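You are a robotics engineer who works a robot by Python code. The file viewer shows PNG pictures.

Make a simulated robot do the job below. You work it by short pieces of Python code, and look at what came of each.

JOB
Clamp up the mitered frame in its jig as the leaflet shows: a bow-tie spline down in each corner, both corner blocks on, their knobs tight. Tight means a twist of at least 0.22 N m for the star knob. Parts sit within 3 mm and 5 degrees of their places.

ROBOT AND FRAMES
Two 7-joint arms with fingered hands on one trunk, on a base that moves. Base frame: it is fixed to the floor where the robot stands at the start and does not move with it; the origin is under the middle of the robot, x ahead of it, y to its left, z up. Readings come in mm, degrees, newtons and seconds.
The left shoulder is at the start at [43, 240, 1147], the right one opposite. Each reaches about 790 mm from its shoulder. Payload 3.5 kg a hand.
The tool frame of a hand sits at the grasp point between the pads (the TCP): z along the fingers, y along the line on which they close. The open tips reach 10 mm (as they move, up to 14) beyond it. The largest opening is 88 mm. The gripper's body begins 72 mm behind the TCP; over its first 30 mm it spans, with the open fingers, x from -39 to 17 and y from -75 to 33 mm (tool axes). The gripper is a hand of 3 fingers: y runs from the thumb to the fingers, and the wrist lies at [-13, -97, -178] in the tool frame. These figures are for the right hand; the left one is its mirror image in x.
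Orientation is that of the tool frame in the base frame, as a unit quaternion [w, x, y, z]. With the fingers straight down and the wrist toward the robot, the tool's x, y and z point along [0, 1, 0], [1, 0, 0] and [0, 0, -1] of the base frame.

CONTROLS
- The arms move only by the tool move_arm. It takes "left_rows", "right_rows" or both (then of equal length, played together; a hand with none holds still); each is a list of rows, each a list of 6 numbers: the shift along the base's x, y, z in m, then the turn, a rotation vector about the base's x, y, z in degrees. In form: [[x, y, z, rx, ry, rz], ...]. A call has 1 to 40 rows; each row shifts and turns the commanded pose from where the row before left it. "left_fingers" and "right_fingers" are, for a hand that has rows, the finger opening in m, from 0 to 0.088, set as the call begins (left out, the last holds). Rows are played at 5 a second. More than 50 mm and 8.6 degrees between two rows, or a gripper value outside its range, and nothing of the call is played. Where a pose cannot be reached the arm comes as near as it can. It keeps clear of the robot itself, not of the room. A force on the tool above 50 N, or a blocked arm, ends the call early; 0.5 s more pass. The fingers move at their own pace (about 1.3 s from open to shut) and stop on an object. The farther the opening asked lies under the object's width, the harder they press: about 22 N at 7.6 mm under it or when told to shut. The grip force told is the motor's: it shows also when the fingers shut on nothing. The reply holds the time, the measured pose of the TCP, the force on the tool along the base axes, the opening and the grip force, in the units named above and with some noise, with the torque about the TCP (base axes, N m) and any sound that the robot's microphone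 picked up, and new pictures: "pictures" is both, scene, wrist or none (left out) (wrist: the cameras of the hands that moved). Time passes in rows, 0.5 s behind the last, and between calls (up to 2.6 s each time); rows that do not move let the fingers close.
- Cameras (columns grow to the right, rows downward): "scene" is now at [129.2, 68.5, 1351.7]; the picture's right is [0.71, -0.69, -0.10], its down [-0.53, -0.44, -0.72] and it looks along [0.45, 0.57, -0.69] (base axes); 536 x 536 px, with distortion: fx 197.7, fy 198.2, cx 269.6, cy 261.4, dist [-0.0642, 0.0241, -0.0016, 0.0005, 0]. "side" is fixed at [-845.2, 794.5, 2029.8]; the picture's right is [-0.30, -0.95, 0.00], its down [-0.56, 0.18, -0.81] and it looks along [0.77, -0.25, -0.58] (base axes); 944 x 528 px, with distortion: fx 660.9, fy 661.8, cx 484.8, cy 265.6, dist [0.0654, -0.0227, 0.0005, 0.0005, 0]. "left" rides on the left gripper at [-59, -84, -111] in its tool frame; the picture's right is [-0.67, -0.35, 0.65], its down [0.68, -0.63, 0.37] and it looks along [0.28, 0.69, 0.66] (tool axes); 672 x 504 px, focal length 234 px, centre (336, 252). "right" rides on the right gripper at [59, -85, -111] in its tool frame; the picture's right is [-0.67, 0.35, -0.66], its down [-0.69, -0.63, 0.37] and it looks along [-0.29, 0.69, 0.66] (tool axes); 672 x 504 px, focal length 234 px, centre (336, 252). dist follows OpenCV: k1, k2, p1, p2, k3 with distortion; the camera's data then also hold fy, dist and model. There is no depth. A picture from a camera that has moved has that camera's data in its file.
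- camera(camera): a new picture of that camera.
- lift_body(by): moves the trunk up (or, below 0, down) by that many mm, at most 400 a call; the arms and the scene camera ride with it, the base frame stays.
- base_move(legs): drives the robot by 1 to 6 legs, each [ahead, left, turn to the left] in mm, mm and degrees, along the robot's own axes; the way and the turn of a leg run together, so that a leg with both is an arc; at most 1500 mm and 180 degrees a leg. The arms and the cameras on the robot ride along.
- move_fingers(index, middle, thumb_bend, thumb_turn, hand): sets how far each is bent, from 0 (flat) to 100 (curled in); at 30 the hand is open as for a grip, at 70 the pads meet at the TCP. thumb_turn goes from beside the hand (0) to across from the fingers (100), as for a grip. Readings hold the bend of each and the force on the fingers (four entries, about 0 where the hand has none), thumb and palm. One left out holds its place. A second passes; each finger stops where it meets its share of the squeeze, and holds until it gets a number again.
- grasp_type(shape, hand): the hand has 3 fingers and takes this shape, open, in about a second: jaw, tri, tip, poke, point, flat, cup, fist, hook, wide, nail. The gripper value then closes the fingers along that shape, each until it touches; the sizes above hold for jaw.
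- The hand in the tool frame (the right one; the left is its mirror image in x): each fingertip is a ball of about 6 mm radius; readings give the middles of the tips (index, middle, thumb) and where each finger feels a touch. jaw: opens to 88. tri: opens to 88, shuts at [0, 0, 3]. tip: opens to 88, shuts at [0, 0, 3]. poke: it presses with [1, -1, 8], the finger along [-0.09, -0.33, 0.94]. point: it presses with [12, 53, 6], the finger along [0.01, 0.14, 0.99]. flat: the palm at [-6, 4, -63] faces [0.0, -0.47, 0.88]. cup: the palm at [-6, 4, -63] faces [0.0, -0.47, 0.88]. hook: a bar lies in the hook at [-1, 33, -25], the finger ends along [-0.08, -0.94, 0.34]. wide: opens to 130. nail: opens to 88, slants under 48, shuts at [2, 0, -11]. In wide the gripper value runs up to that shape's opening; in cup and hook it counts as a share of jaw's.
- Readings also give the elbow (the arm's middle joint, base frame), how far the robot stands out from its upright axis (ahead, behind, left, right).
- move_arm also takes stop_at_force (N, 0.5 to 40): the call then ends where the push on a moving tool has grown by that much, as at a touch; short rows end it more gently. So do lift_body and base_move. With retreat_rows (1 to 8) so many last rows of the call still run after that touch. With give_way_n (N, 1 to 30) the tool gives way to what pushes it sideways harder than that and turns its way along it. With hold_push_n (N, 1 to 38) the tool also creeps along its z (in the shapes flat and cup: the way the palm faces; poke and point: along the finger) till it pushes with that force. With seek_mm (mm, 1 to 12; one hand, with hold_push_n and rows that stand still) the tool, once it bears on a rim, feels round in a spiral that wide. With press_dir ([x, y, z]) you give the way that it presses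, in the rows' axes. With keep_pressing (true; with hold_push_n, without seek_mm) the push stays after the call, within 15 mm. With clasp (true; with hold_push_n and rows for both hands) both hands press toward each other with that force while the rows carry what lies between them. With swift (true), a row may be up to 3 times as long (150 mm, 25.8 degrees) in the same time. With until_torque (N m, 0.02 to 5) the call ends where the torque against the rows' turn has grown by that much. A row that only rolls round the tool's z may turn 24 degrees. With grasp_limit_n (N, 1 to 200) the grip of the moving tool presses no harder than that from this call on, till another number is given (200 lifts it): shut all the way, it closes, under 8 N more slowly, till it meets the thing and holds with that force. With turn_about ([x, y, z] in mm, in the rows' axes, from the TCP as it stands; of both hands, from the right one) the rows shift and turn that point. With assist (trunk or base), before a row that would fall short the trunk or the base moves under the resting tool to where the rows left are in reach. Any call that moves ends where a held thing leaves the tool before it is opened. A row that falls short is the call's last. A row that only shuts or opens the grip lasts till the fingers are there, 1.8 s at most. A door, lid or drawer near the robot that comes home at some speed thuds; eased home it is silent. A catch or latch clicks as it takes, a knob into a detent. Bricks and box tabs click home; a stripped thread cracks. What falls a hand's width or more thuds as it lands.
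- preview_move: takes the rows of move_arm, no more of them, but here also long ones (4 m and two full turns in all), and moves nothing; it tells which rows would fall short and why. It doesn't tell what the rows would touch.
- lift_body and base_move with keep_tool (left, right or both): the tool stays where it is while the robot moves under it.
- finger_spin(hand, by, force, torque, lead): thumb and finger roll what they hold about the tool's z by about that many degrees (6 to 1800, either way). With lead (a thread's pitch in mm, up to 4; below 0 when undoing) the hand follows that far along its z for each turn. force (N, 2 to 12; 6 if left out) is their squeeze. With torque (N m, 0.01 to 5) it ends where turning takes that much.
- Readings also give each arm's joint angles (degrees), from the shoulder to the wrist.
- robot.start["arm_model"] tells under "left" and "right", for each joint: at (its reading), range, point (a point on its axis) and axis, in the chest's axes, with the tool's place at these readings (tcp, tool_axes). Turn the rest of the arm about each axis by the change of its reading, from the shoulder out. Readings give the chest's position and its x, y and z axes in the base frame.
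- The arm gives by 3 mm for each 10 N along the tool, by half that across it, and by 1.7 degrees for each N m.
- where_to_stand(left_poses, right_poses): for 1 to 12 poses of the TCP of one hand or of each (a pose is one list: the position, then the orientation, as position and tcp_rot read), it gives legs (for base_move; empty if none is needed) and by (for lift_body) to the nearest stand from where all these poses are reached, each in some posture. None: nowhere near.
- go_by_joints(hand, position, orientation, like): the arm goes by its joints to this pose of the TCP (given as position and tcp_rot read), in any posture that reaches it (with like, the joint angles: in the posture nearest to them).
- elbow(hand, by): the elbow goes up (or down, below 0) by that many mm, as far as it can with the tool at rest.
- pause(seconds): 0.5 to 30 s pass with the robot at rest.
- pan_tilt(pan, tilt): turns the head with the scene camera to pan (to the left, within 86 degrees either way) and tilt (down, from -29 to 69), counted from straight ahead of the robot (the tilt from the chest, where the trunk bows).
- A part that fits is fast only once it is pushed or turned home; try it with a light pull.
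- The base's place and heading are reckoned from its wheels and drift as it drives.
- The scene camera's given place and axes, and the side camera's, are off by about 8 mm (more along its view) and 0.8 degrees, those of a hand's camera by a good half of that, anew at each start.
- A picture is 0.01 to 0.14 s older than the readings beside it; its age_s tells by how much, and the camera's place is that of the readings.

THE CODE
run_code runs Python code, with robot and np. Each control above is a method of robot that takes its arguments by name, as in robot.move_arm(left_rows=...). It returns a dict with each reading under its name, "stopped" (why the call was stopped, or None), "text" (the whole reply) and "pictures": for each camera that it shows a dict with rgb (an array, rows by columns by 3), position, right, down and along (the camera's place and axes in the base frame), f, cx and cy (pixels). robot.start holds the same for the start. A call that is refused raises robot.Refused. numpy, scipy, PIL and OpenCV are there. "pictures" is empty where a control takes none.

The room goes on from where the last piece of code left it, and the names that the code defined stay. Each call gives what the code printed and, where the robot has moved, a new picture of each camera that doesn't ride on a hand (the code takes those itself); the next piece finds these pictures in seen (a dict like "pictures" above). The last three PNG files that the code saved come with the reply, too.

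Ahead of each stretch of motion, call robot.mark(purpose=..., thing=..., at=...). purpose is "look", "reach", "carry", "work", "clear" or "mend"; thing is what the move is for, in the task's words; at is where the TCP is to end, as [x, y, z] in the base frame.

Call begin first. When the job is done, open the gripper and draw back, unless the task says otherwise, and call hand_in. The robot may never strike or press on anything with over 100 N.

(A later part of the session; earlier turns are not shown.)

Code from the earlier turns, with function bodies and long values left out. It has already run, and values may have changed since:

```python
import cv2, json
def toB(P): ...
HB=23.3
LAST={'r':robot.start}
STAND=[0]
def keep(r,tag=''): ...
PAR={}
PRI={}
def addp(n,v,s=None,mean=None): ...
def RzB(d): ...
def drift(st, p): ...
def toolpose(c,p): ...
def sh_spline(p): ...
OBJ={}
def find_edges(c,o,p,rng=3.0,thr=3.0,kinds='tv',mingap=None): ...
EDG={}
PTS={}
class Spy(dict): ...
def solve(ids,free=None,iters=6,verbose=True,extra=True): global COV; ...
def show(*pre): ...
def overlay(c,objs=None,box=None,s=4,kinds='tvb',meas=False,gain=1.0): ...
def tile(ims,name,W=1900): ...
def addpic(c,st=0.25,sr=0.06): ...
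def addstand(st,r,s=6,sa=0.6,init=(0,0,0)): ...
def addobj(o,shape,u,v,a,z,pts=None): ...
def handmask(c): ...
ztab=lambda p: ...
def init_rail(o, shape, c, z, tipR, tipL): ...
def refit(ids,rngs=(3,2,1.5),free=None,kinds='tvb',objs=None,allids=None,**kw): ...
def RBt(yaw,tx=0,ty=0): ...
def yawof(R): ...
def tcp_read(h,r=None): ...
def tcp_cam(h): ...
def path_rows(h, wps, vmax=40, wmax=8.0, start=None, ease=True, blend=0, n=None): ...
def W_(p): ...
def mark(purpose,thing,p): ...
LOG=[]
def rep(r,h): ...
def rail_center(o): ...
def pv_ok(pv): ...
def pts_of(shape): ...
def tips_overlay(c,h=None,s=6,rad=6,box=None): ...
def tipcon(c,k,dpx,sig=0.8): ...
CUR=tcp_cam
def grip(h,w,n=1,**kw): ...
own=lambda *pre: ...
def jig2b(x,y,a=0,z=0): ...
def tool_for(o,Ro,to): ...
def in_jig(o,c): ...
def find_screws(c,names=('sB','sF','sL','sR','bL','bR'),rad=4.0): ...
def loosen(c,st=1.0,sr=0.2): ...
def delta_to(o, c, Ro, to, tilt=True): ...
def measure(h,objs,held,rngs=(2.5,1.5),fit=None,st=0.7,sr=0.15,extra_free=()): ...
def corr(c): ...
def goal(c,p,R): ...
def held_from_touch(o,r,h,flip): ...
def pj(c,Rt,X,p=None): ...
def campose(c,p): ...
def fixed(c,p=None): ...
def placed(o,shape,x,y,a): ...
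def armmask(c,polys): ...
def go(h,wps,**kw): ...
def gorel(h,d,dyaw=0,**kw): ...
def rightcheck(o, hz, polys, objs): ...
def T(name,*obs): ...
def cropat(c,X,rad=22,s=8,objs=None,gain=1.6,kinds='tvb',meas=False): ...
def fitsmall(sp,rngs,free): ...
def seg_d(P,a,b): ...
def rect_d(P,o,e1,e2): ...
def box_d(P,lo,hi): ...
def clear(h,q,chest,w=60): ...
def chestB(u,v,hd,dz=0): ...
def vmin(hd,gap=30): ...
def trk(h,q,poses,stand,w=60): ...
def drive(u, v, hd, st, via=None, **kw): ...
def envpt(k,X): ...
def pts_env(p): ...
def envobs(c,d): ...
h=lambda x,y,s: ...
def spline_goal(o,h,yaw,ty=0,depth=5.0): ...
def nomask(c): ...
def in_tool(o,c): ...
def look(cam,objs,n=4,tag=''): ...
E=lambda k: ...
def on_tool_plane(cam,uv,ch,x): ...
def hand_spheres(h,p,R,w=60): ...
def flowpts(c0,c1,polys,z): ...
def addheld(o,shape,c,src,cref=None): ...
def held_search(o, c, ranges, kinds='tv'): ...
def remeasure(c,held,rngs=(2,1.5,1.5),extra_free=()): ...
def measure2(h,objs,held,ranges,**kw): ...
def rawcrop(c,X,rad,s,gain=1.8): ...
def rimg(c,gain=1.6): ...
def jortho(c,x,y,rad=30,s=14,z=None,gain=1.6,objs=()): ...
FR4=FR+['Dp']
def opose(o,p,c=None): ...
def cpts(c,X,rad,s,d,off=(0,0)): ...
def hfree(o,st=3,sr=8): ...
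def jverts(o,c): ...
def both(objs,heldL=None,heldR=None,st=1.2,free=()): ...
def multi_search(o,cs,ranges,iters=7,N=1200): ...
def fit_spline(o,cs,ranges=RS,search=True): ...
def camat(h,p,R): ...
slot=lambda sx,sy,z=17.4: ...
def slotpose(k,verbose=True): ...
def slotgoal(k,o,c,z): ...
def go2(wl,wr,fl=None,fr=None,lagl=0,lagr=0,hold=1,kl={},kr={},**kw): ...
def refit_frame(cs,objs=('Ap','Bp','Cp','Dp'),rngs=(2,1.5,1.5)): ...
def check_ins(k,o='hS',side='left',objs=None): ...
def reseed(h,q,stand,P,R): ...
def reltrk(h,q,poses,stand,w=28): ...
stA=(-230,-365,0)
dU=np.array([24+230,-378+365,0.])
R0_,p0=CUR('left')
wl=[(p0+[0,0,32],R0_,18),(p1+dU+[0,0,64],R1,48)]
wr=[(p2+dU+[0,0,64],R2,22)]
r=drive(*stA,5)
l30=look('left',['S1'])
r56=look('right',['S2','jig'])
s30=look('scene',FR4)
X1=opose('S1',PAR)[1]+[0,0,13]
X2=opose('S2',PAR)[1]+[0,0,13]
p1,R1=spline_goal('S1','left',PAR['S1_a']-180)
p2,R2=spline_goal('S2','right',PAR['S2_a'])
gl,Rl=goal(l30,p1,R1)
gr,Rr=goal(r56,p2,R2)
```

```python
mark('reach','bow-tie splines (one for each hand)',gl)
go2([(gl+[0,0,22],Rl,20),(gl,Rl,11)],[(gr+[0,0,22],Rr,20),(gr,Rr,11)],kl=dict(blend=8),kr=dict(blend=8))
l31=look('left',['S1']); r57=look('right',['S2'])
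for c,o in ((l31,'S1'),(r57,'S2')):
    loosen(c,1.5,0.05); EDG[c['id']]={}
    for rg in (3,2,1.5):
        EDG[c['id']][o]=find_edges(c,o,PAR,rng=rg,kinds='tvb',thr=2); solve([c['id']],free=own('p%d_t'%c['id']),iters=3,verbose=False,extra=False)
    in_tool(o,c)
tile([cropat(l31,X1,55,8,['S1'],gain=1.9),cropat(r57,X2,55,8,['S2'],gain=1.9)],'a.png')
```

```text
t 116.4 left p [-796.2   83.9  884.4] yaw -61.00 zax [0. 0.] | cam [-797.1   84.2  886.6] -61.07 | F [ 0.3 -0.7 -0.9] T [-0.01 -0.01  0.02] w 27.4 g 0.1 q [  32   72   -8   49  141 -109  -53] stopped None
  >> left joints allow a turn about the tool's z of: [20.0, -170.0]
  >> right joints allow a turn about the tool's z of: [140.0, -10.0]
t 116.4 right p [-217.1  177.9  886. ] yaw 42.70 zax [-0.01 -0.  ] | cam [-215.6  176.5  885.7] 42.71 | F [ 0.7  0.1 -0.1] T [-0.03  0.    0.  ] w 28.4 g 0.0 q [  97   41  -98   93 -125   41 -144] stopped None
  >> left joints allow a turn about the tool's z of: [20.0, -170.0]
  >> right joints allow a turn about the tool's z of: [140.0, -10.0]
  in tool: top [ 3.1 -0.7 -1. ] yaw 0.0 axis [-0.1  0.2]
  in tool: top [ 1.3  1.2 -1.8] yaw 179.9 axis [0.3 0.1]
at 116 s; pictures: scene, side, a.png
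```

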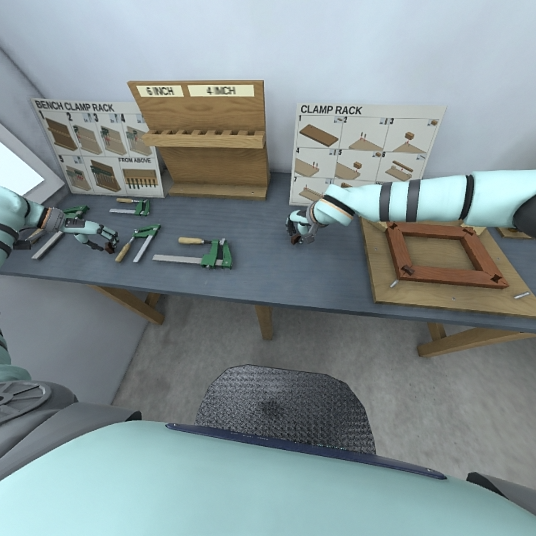

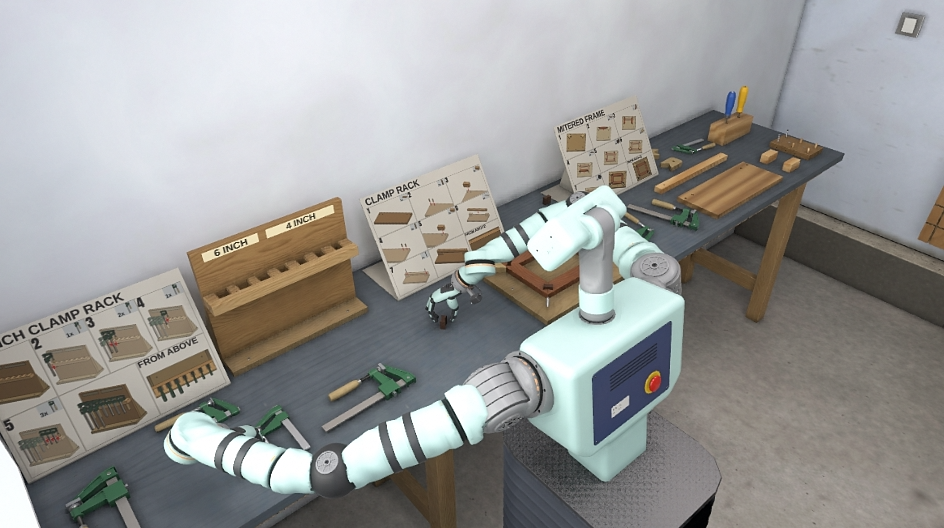

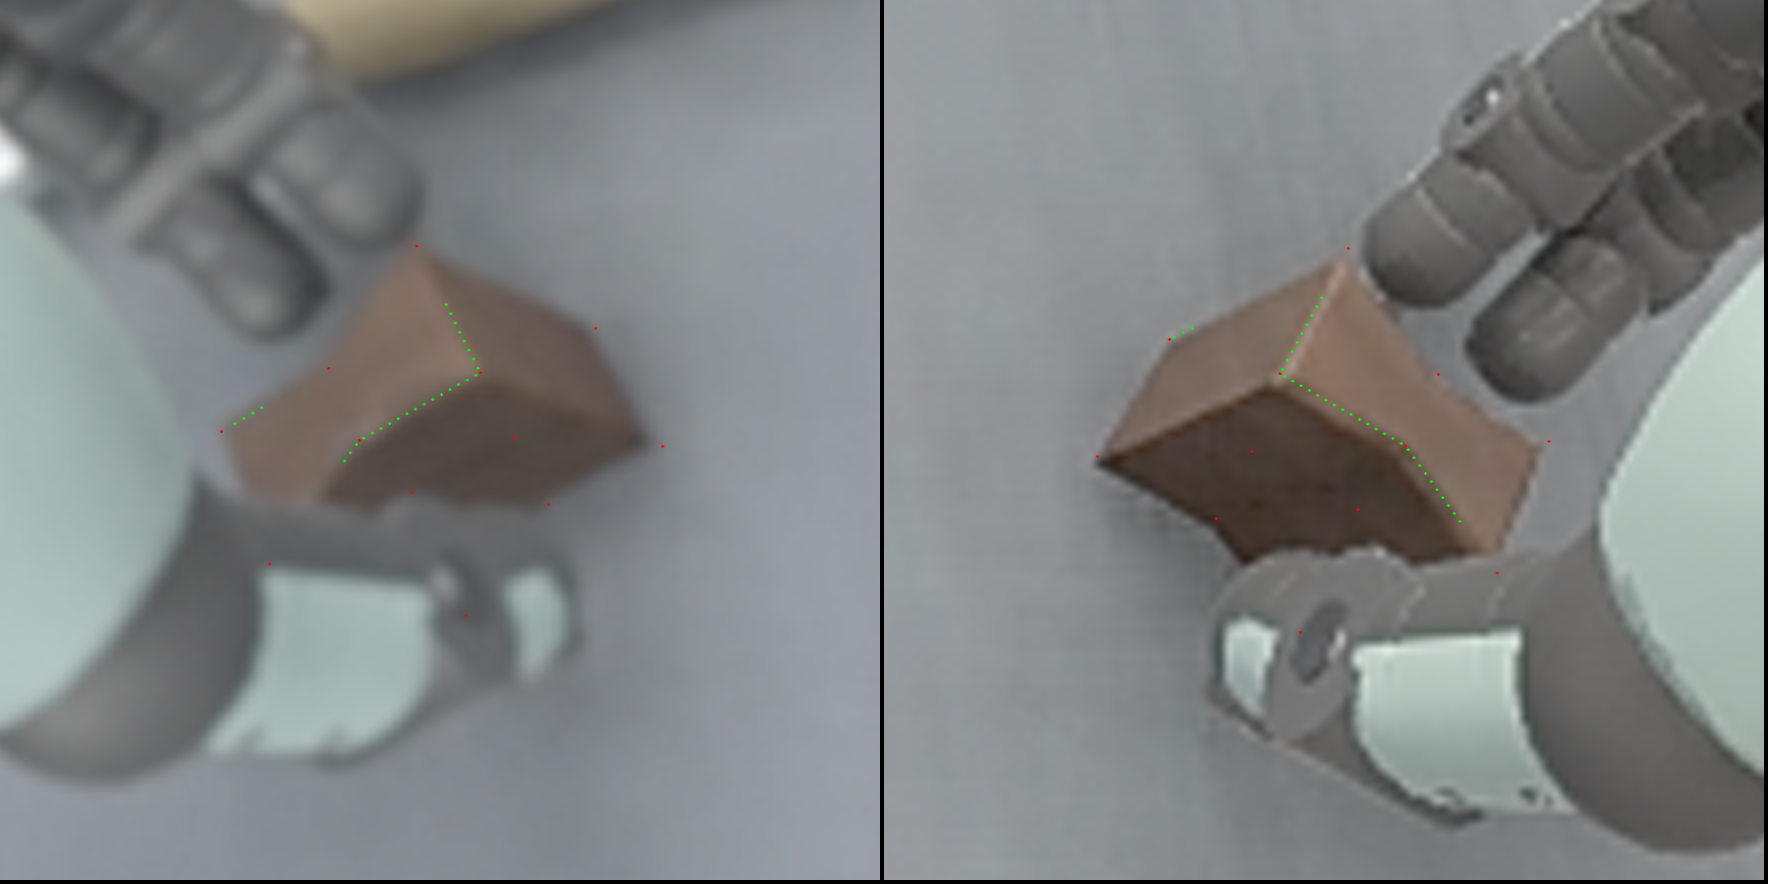

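```python
def fit_standing(c,o):
    loosen(c,1.5,0.05); EDG[c['id']]={}; m=c.get('mask'); c['mask']=None
    for rg in (3,2,1.5):
        EDG[c['id']][o]=find_edges(c,o,PAR,rng=rg,kinds='tvb',thr=2); solve([c['id']],free=own('p%d_t'%c['id']),iters=3,verbose=False,extra=False)
    in_tool(o,c)
fit_standing(l31,'S1'); fit_standing(r57,'S2')
ims=[cropat(l31,X1,55,8,['S1'],gain=1.9),cropat(r57,X2,55,8,['S2'],gain=1.9)]
gl,Rl=goal(l31,p1,R1); gr,Rr=goal(r57,p2,R2); print((gl-CUR('left')[1]).round(1),(gr-CUR('right')[1]).round(1))
go2([(gl,Rl)],[(gr,Rr)],hold=0,kl=dict(n=1),kr=dict(n=1))
Z=[[0.]*6]*3
r=robot.move_arm(left_rows=Z,right_rows=Z,left_fingers=0,right_fingers=0,grasp_limit_n=14); keep(r); LOG.append(r); rep(r,'left'); rep(r,'right')
l32=look('left',[]); r58=look('right',[])
for o,c,s in (('hS',l32,1),('hS2',r58,-1)):
    OBJ[o]=dict(shape=sh_spline,z=None,pts=pts_of(sh_spline))
    for k,v in dict(u=1.8*s,v=-0.6,z=24.5,a=0,rx=0,ry=0).items(): addp(o+'_'+k,v,3); PAR[o+'_'+k]=v
    c['objs']=[o]
ims+=[cropat(l32,X1,55,8,['hS'],gain=1.9),cropat(r58,X2,55,8,['hS2'],gain=1.9)]
tile(ims,'a.png')
```

```text
in tool: top [ 3.3 -0.2 -0.8] yaw 0.0 axis [-0.1  0.2]
  in tool: top [ 1.3  0.7 -1.5] yaw 179.9 axis [0.3 0.1]
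[-1.1  1.7 -1.2] [-2.4 -1.2 -0.5]
t 117.1 left p [-798.2   84.9  883.7] yaw -61.00 zax [0. 0.] | cam [-798.3   84.8  884.7] -61.15 | F [-0.3  0.3 -0.4] T [-0.01 -0.01 -0.01] w 27.4 g 0.1 q [  32   72   -8   47  140 -109  -54] stopped None
  >> left joints allow a turn about the tool's z of: [20.0, -170.0]
  >> right joints allow a turn about the tool's z of: [140.0, -10.0]
t 117.1 right p [-218.7  175.7  884.7] yaw 42.70 zax [ 0.01 -0.  ] | cam [-219.2  175.3  884.7] 42.84 | F [ 0.2 -0.4 -0.5] T [ 0.04 -0.04 -0.01] w 28.4 g 0.0 q [  98   40  -98   93 -125   42 -144] stopped None
  >> left joints allow a turn about the tool's z of: [20.0, -170.0]
  >> right joints allow a turn about the tool's z of: [140.0, -10.0]
t 118.9 left p [-798.8   87.   884. ] yaw -61.00 zax [0. 0.] | cam [-798.3   86.7  884.6] -61.12 | F [ 0.2 -0.7  0.5] T [-0.02 -0.    0.  ] w 6.1 g 14.5 q [  32   72   -8   48  140 -109  -54] stopped None
  >> left_mean force: [0.12, 0.19, 0.04]
  >> left_touch: [[-5.9, 6.2, 2.7], [10.2, 7.4, 2.5], [-0.5, -4.7, 3.1]]
  >> right_mean force: [-0.01, -0.32, 0.17]
  >> right_touch: [[6.2, 3.8, 2.6], [-10.0, 4.9, 3.3], [1.1, -6.9, 1.2]]
  >> left joints allow a turn about the tool's z of: [20.0, -170.0]
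  >> right joints allow a turn about the tool's z of: [140.0, -10.0]
t 118.9 right p [-218.6  175.7  885. ] yaw 42.70 zax [ 0. -0.] | cam [-219.1  175.3  884.9] 42.84 | F [0.6 0.5 0.9] T [0.01 0.04 0.  ] w 6.3 g 14.1 q [  98   40  -98   93 -125   42 -144] stopped None
  >> left_mean force: [0.12, 0.19, 0.04]
  >> left_touch: [[-5.9, 6.2, 2.7], [10.2, 7.4, 2.5], [-0.5, -4.7, 3.1]]
  >> right_mean force: [-0.01, -0.32, 0.17]
  >> right_touch: [[6.2, 3.8, 2.6], [-10.0, 4.9, 3.3], [1.1, -6.9, 1.2]]
  >> left joints allow a turn about the tool's z of: [20.0, -170.0]
  >> right joints allow a turn about the tool's z of: [140.0, -10.0]
at 119 s; pictures: scene, side, a.png
```

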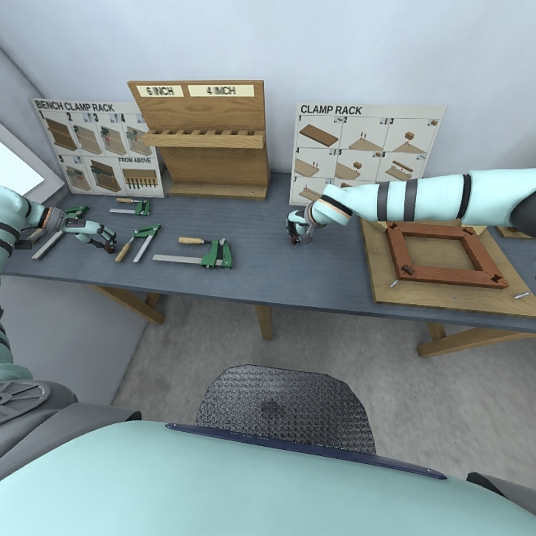

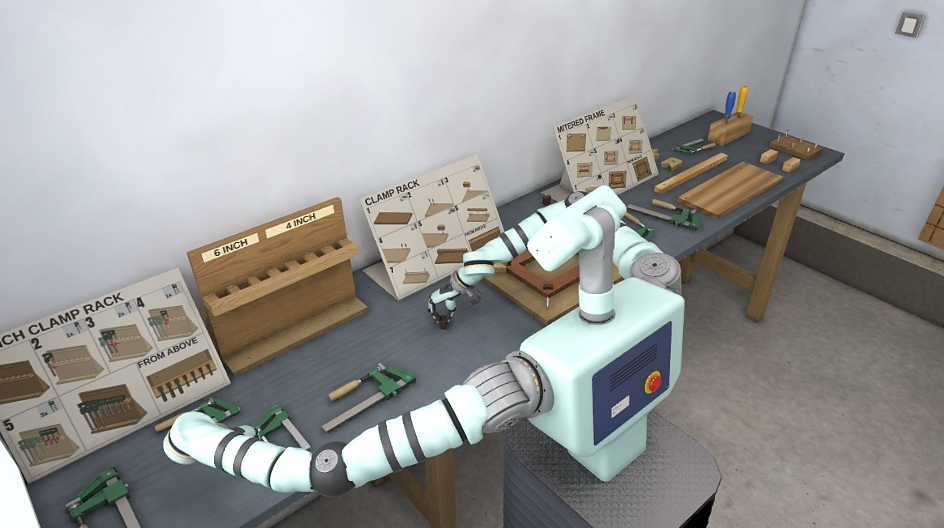

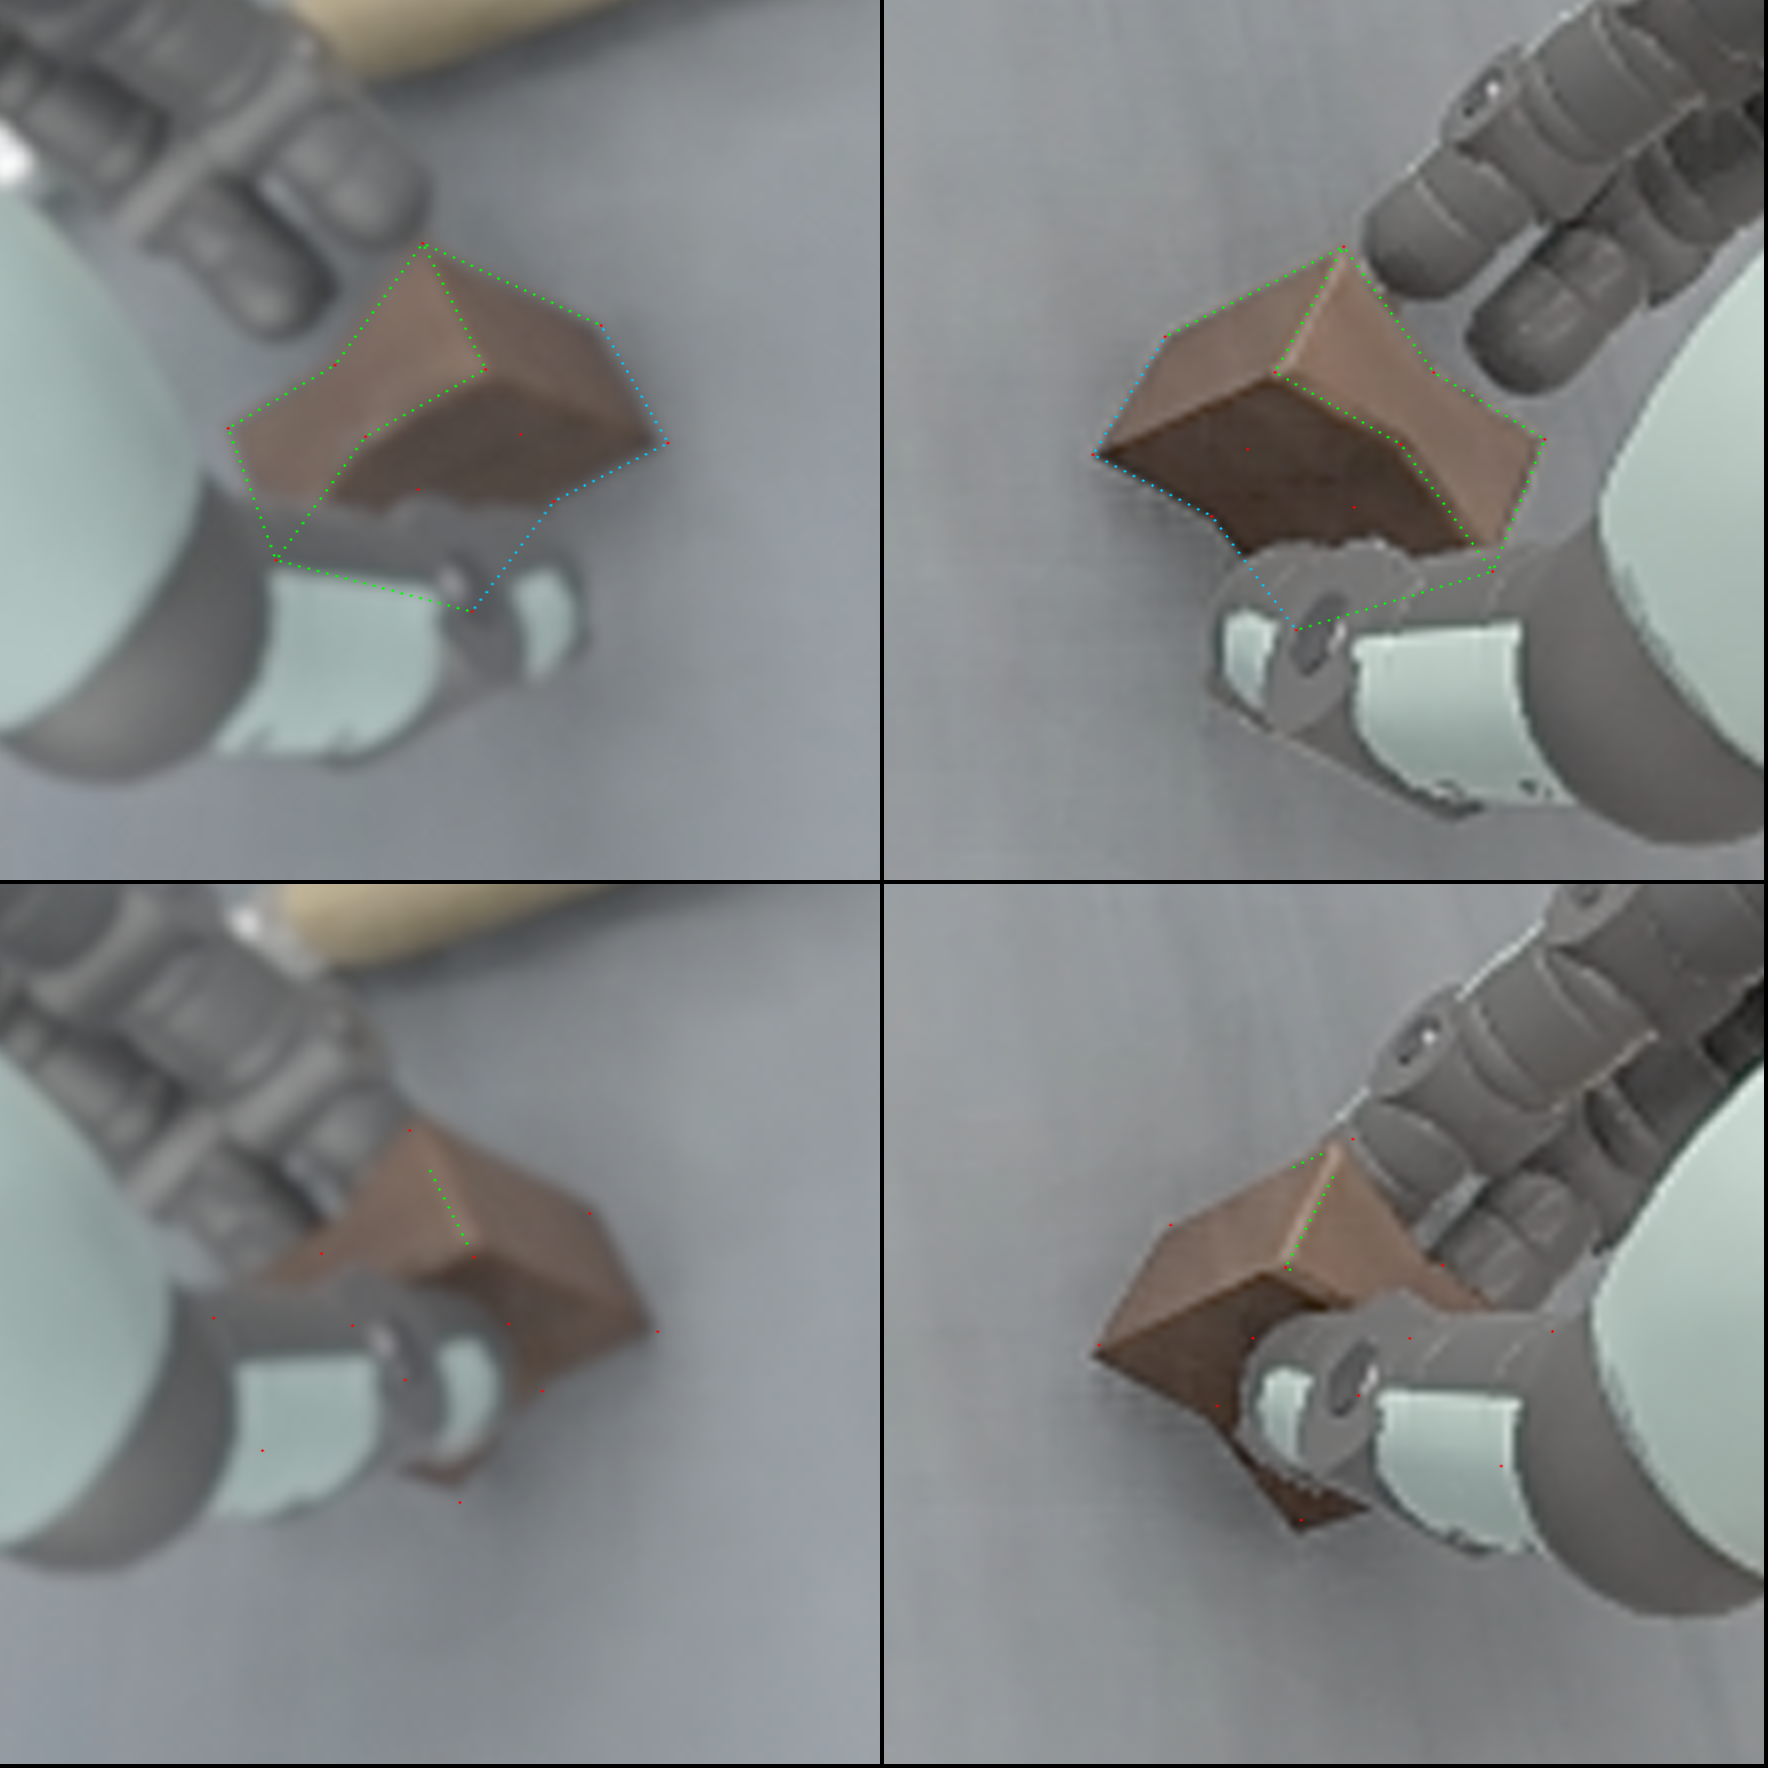

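```python
def stand_now():
    x,y,hd=LAST['r']['robot x, y, heading']; D,d=drift(STAND[0],PAR); p=D@toB([x,y,0.])+d
    return (p[0],p[1],hd-HB+PAR.get('st%d_a'%STAND[0],0))
def via_stand(P,R,st_to,st_from=None):
    a=st_from or stand_now(); dR=RzB(a[2]-st_to[2]); return dR@(np.array(P,float)-[st_to[0],st_to[1],0])+[a[0],a[1],0],dR@R
print(np.round(stand_now(),1))
stB=(200,-310,10)
for p,R in [((430,150,955),RBt(32)),((420,135,945),RBt(34))]:
    c,Rt=camat('right',np.array(p,float),R); print(p,Rt[1].round(0),[pj(c,Rt,slot(*s)).round(0) for s in [(1,-1),(1,-1,47),(1,1),(-1,-1)]])
PL,RL=via_stand((297,80,950),RBt(-135),stB); PR,RR_=via_stand((420,135,950),RBt(34),stB); print(PL.round(0),PR.round(0))
R0_,p0=CUR('left'); Rr,pr=CUR('right')
mark('carry','bow-tie splines to the frame',(297,80,950))
go2([(p0+[0,0,62],R0_,22),(PL,RL,48)],[(pr+[0,0,62],Rr,22),(PR,RR_,32)],hold=0,kl=dict(blend=30,vmax=48),kr=dict(blend=30))
r=drive(*stB,6,via=[(60,-350,6)])
print(np.round(stand_now(),1),r['left_width'],r['right_width'])
```

```text
[-217.6 -369.1    0. ]
(430, 150, 955) [ 424.   40. 1069.] [array([130., 168.]), array([134., 138.]), array([304., 182.]), array([ 58., -68.])]
(420, 135, 945) [ 418.   25. 1059.] [array([170., 172.]), array([179., 144.]), array([325., 188.]), array([107., -48.])]
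[-54.  -2. 950.] [ 76.  31. 950.]
t 124.0 left p [-57.2  -1.5 950.8] yaw -144.83 zax [0.   0.01] | cam [-57.   -0.8 952.7] -144.87 | F [ 0.1 -0.1 -0.6] T [-0.01  0.   -0.04] w 6.7 g 14.4 q [  82    3  -52   71  132 -110  -30] stopped None
  >> left_touch: [[-4.5, 6.1, 3.2], [10.7, 6.4, 2.3], [-0.5, -5.3, 3.3]]
  >> right_touch: [[3.3, 5.5, 3.7], [-10.5, 2.4, 3.4], [0.3, -6.9, 1.6]]
  >> left joints allow a turn about the tool's z of: [40.0, -160.0]
  >> right joints allow a turn about the tool's z of: [20.0, -10.0]
t 124.0 right p [ 77.9  28.6 949. ] yaw 24.18 zax [-0.01  0.  ] | cam [ 78.3  27.6 948.4] 24.18 | F [ 0.6 -0.1  0. ] T [-0.03 -0.01  0.04] w 5.9 g 13.9 q [  96  107 -103  138 -127   40 -149] stopped None
  >> left_touch: [[-4.5, 6.1, 3.2], [10.7, 6.4, 2.3], [-0.5, -5.3, 3.3]]
  >> right_touch: [[3.3, 5.5, 3.7], [-10.5, 2.4, 3.4], [0.3, -6.9, 1.6]]
  >> left joints allow a turn about the tool's z of: [40.0, -160.0]
  >> right joints allow a turn about the tool's z of: [20.0, -10.0]
legs [[4.5, -278.3, 6.0], [20.1, -144.2, 4.0]]
t 127.5 stopped None base [182.8, -99.4, 34.2] [ 214.53 -324.52]
  >> left_touch: [[-3.8, 5.9, 2.2], [11.1, 7.1, 2.9], [1.3, -4.3, 3.5]]
  >> right_touch: [[3.4, 3.9, 2.9], [-10.0, 4.6, 3.1], [-0.1, -7.4, 2.3]]
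[ 218.5 -307.4   10.2] 6.2 5.7
at 128 s; pictures: scene, side
```

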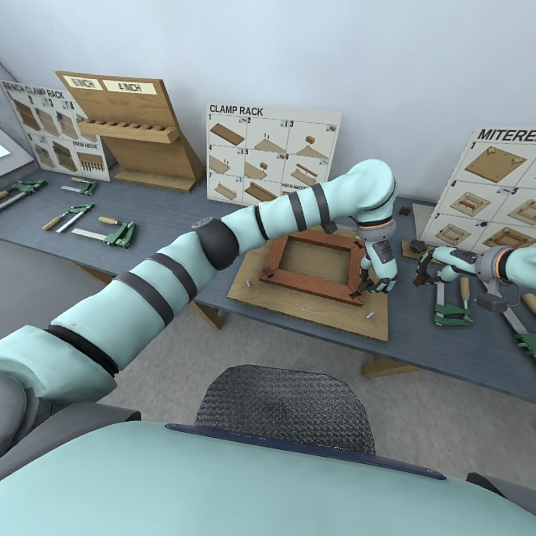

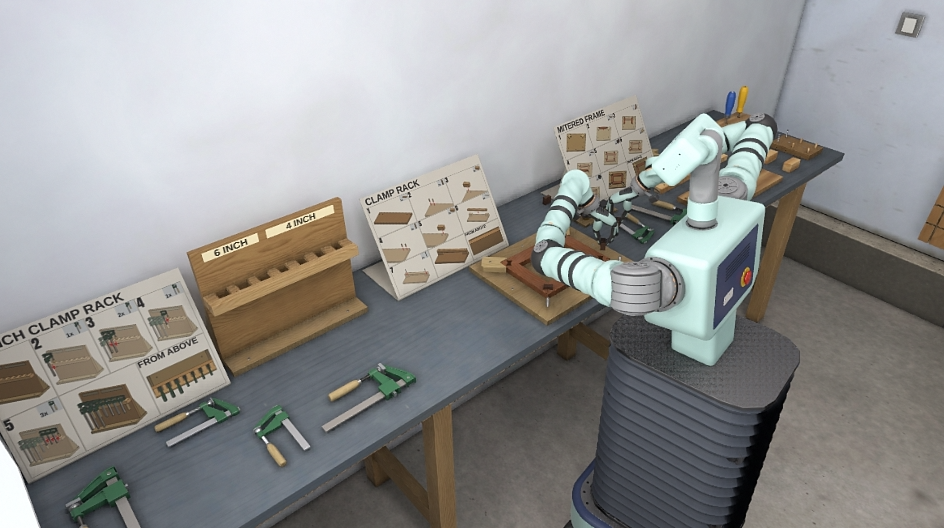

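```python
s31=look('scene',FR4); l33=look('left',FR4); r59=look('right',FR4)
tile([overlay(s31,FR4,box=(215,200,415,350),s=4.5),overlay(l33,FR4,box=(0,0,672,504),s=1.4),overlay(r59,FR4,box=(0,0,672,504),s=1.4)],'a.png')
```

```text
at 128 s; pictures: a.png
```

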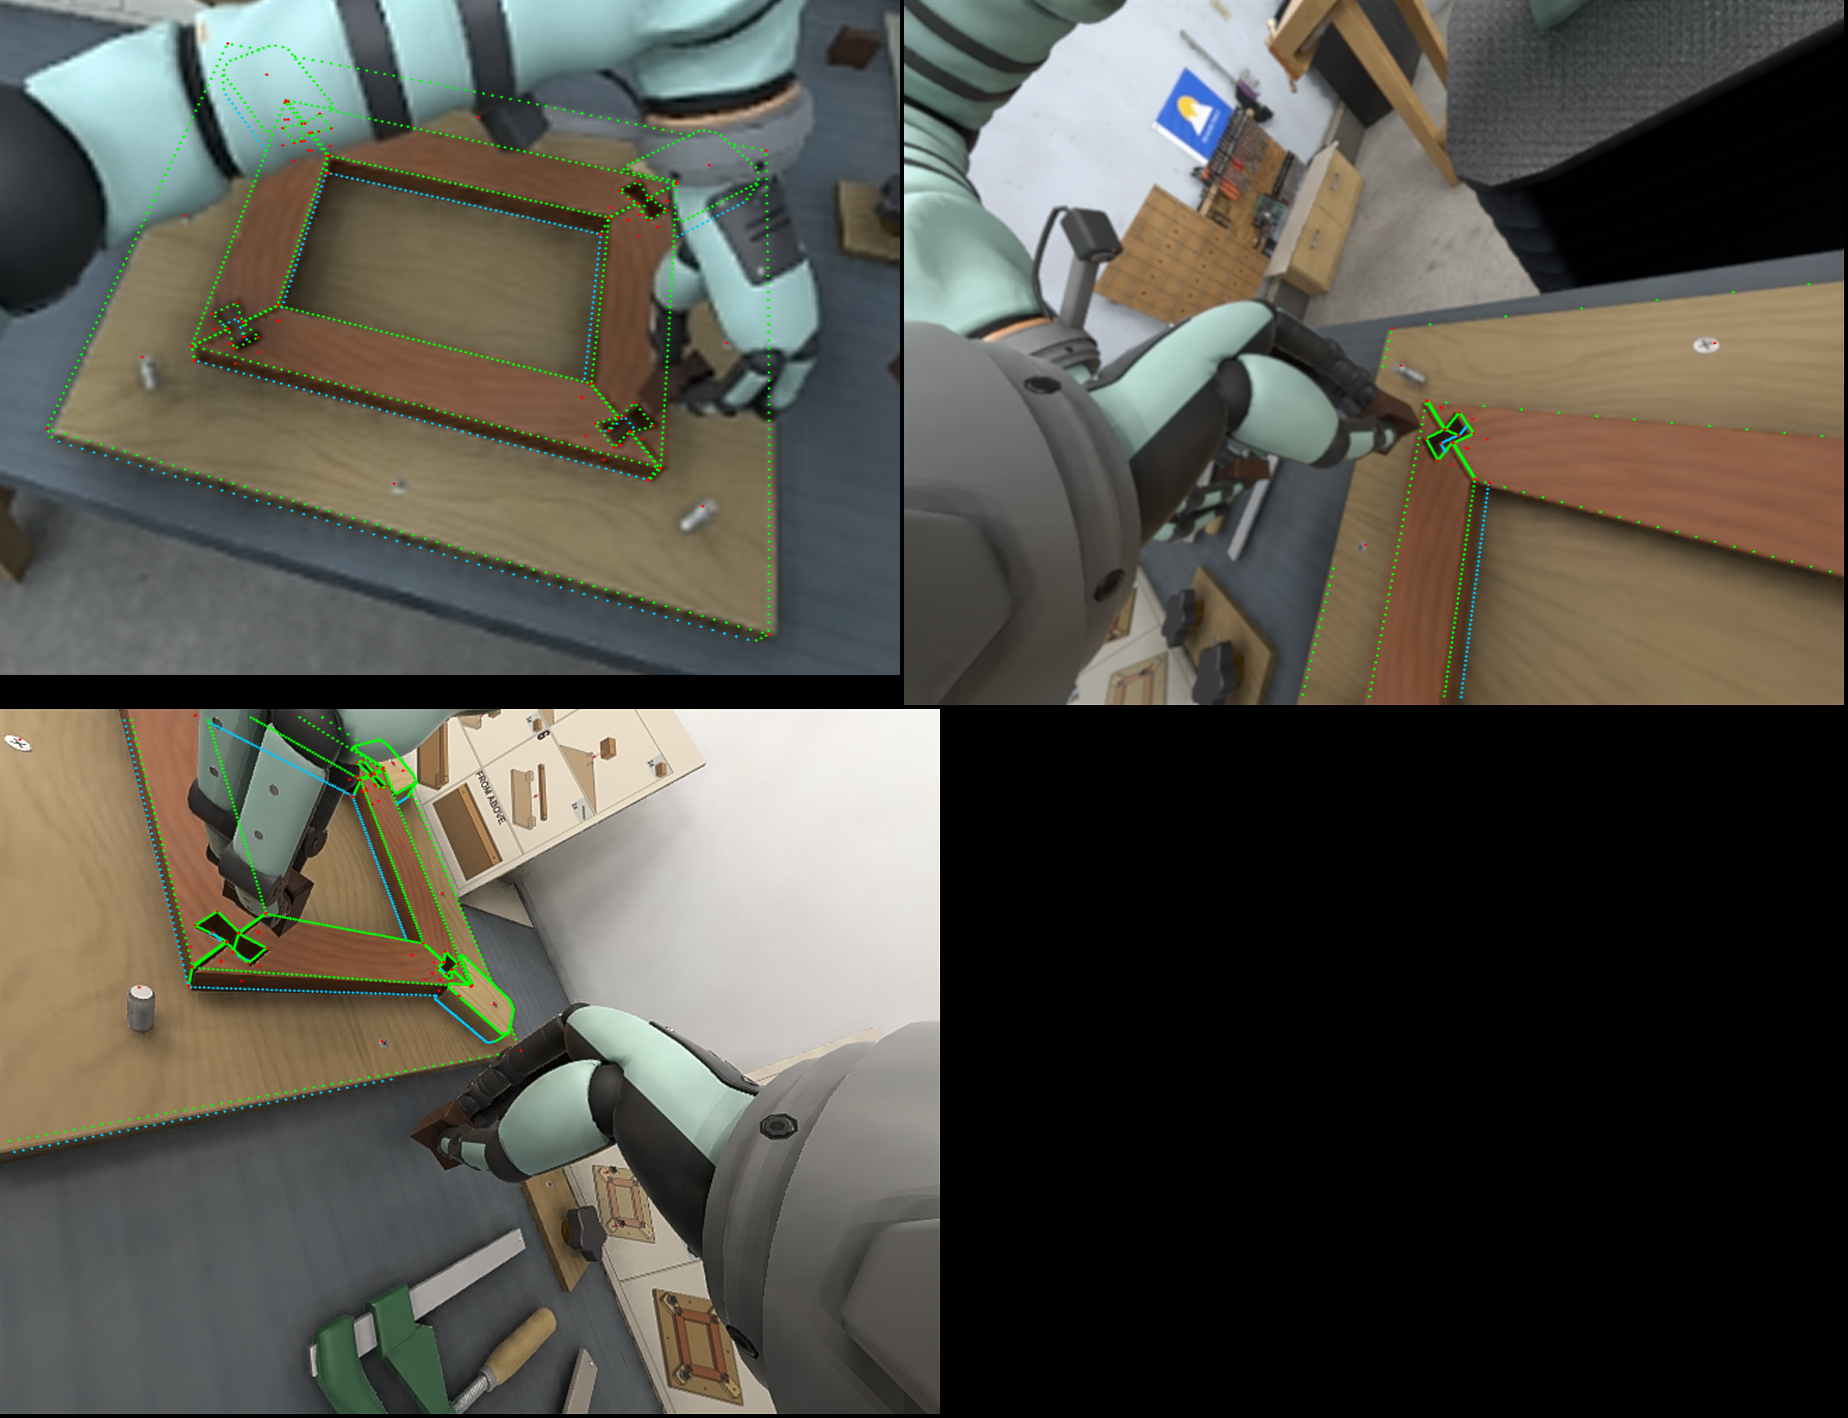

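```python
def bodymask(c,hands=None,dil=5):
    # robot pixels: mint or neutral grey near either hand
    im=cv2.GaussianBlur(np.asarray(c['rgb'],np.float32),(0,0),0.8); R_,G_,B_=im[...,0],im[...,1],im[...,2]
    zone=np.zeros(R_.shape,np.uint8); Rt=campose(c,PAR); D,d=drift(c['stand'],PAR)
    for hh in hands or ('left','right'):
        if hh==c['cam']: R,p=toolpose(c,PAR)
        else: R,p=CUR(hh)
        P,r=hand_spheres(hh,p,R,30)
        for X,rr in zip(P,r):
            z=(X-Rt[1])@Rt[0][:,2]
            if z<25: continue
            w=pj(c,Rt,X)
            if np.abs(w).max()<2000: cv2.circle(zone,(int(w[0]),int(w[1])),int(min(300,(rr+8)*c['f']/z*1.3)),1,-1)
    rob=((R_-B_)<0.10*(R_+B_)/2+1)&(zone>0)
    m=cv2.morphologyEx(rob.astype(np.uint8),cv2.MORPH_OPEN,np.ones((3,3),np.uint8))
    return cv2.dilate(m,cv2.getStructuringElement(cv2.MORPH_ELLIPSE,(dil,dil)))>0
def setmask(c):
    m=bodymask(c)
    if c['cam'] in('left','right'):
        body=np.array([[0,222],[60,238],[125,266],[150,245],[200,220],[262,208],[272,225],[262,255],[300,285],[322,320],[300,355],[232,322],[200,370],[172,400],[160,450],[110,504],[0,504]])
        if c['cam']=='right': body[:,0]=672-body[:,0]
        b=np.zeros(m.shape,np.uint8); cv2.fillPoly(b,[body],1); m=m|(cv2.dilate(b,np.ones((7,7),np.uint8))>0)
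    c['mask']=m; return c
for c in (s31,l33,r59): setmask(c)
armmask(s31,[[(215,200),(400,200),(400,245),(365,245),(360,228),(290,232),(262,245),(240,265),(215,270)]])
ids=[s31['id'],l33['id'],r59['id']]
refit(ids,(6,4,3),free=own('st6_'),extra=False)
for c in (l33,r59): loosen(c,1.0,0.2); PTS[c['id']]={'jig':find_screws(c)}
refit(ids,(2,1.5),free=own('st6_','p%d_'%l33['id'],'p%d_'%r59['id']),extra=False); show('st6_','p%d_'%l33['id'],'p%d_'%r59['id'])
refit_frame([l33,r59,s31])
l33['objs']=FR4+['hS']; r59['objs']=FR4+['hS']; r59['ref']={'hS':l33['id']}
ims=fit_spline('hS',[l33,r59],dict(u=1.5,v=1.2,z=0.8,a=4,rx=3,ry=4))
mk=lambda c:np.where(c['mask'][...,None],0.5*np.asarray(c['rgb'])+[120,0,120],np.asarray(c['rgb'])).clip(0,255).astype(np.uint8)
tile(ims+[jortho(l33,110,-80,objs=['Bp','Dp']),jortho(r59,110,-80,objs=['Bp','Dp'])],'a.png'); tile([mk(l33),mk(r59)],'b.png')
```

```text
rms {103: (325, 0.16), 104: (265, 0.75), 105: (772, 0.47)}
rms {103: (324, 0.11), 104: (251, 0.34), 105: (768, 0.22)}
st6_u -1.63(0.63)  st6_v 17.36(0.17)  st6_a -1.08(0.09)
p104_tx 0.84(0.43)  p104_ty -0.60(0.38)  p104_tz -0.48(0.30)  p104_rx -0.14(0.11)  p104_ry 0.13(0.11)  p104_rz 0.24(0.10)
p105_tx -0.27(0.31)  p105_ty -0.66(0.38)  p105_tz -2.01(0.26)  p105_rx 0.21(0.06)  p105_ry 0.08(0.05)  p105_rz -0.17(0.09)
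rms {104: (250, 0.35), 105: (776, 0.2), 103: (324, 0.1)}
rms {104: (250, 0.36), 105: (777, 0.2), 103: (324, 0.1)}
Ap pos [  0.81 100.83   0.  ] yaw -0.05 tilt [0. 0.]
Bp pos [131.04   0.36   0.  ] yaw -89.58 tilt [0. 0.]
Cp pos [-130.28    0.1     0.  ] yaw 90.47 tilt [0. 0.]
Dp pos [  0.71 -99.52   0.  ] yaw 179.95 tilt [0. 0.]
FL centre [ 77.58  79.95 876.89] ang -44.4 gap -0.08 offset 0.48
FR centre [298.36  78.85 876.89] ang -136.1 gap 0.40 offset -0.76
BL centre [ 77.67 240.3  876.89] ang 43.9 gap 1.59 offset -0.75
BR centre [298.52 239.2  876.89] ang 134.1 gap 0.02 offset -0.60
search 4.23
hS_u 1.69(0.20)  hS_v -0.48(0.29)  hS_z 23.94(0.22)  hS_a 2.00(1.01)  hS_rx 1.65(0.69)  hS_ry 1.04(0.53)
  in jig: pos [118.06 -75.76  50.58] yaw 43.57 tilt [ 0.37 -2.11]
at 128 s; pictures: a.png, b.png
```

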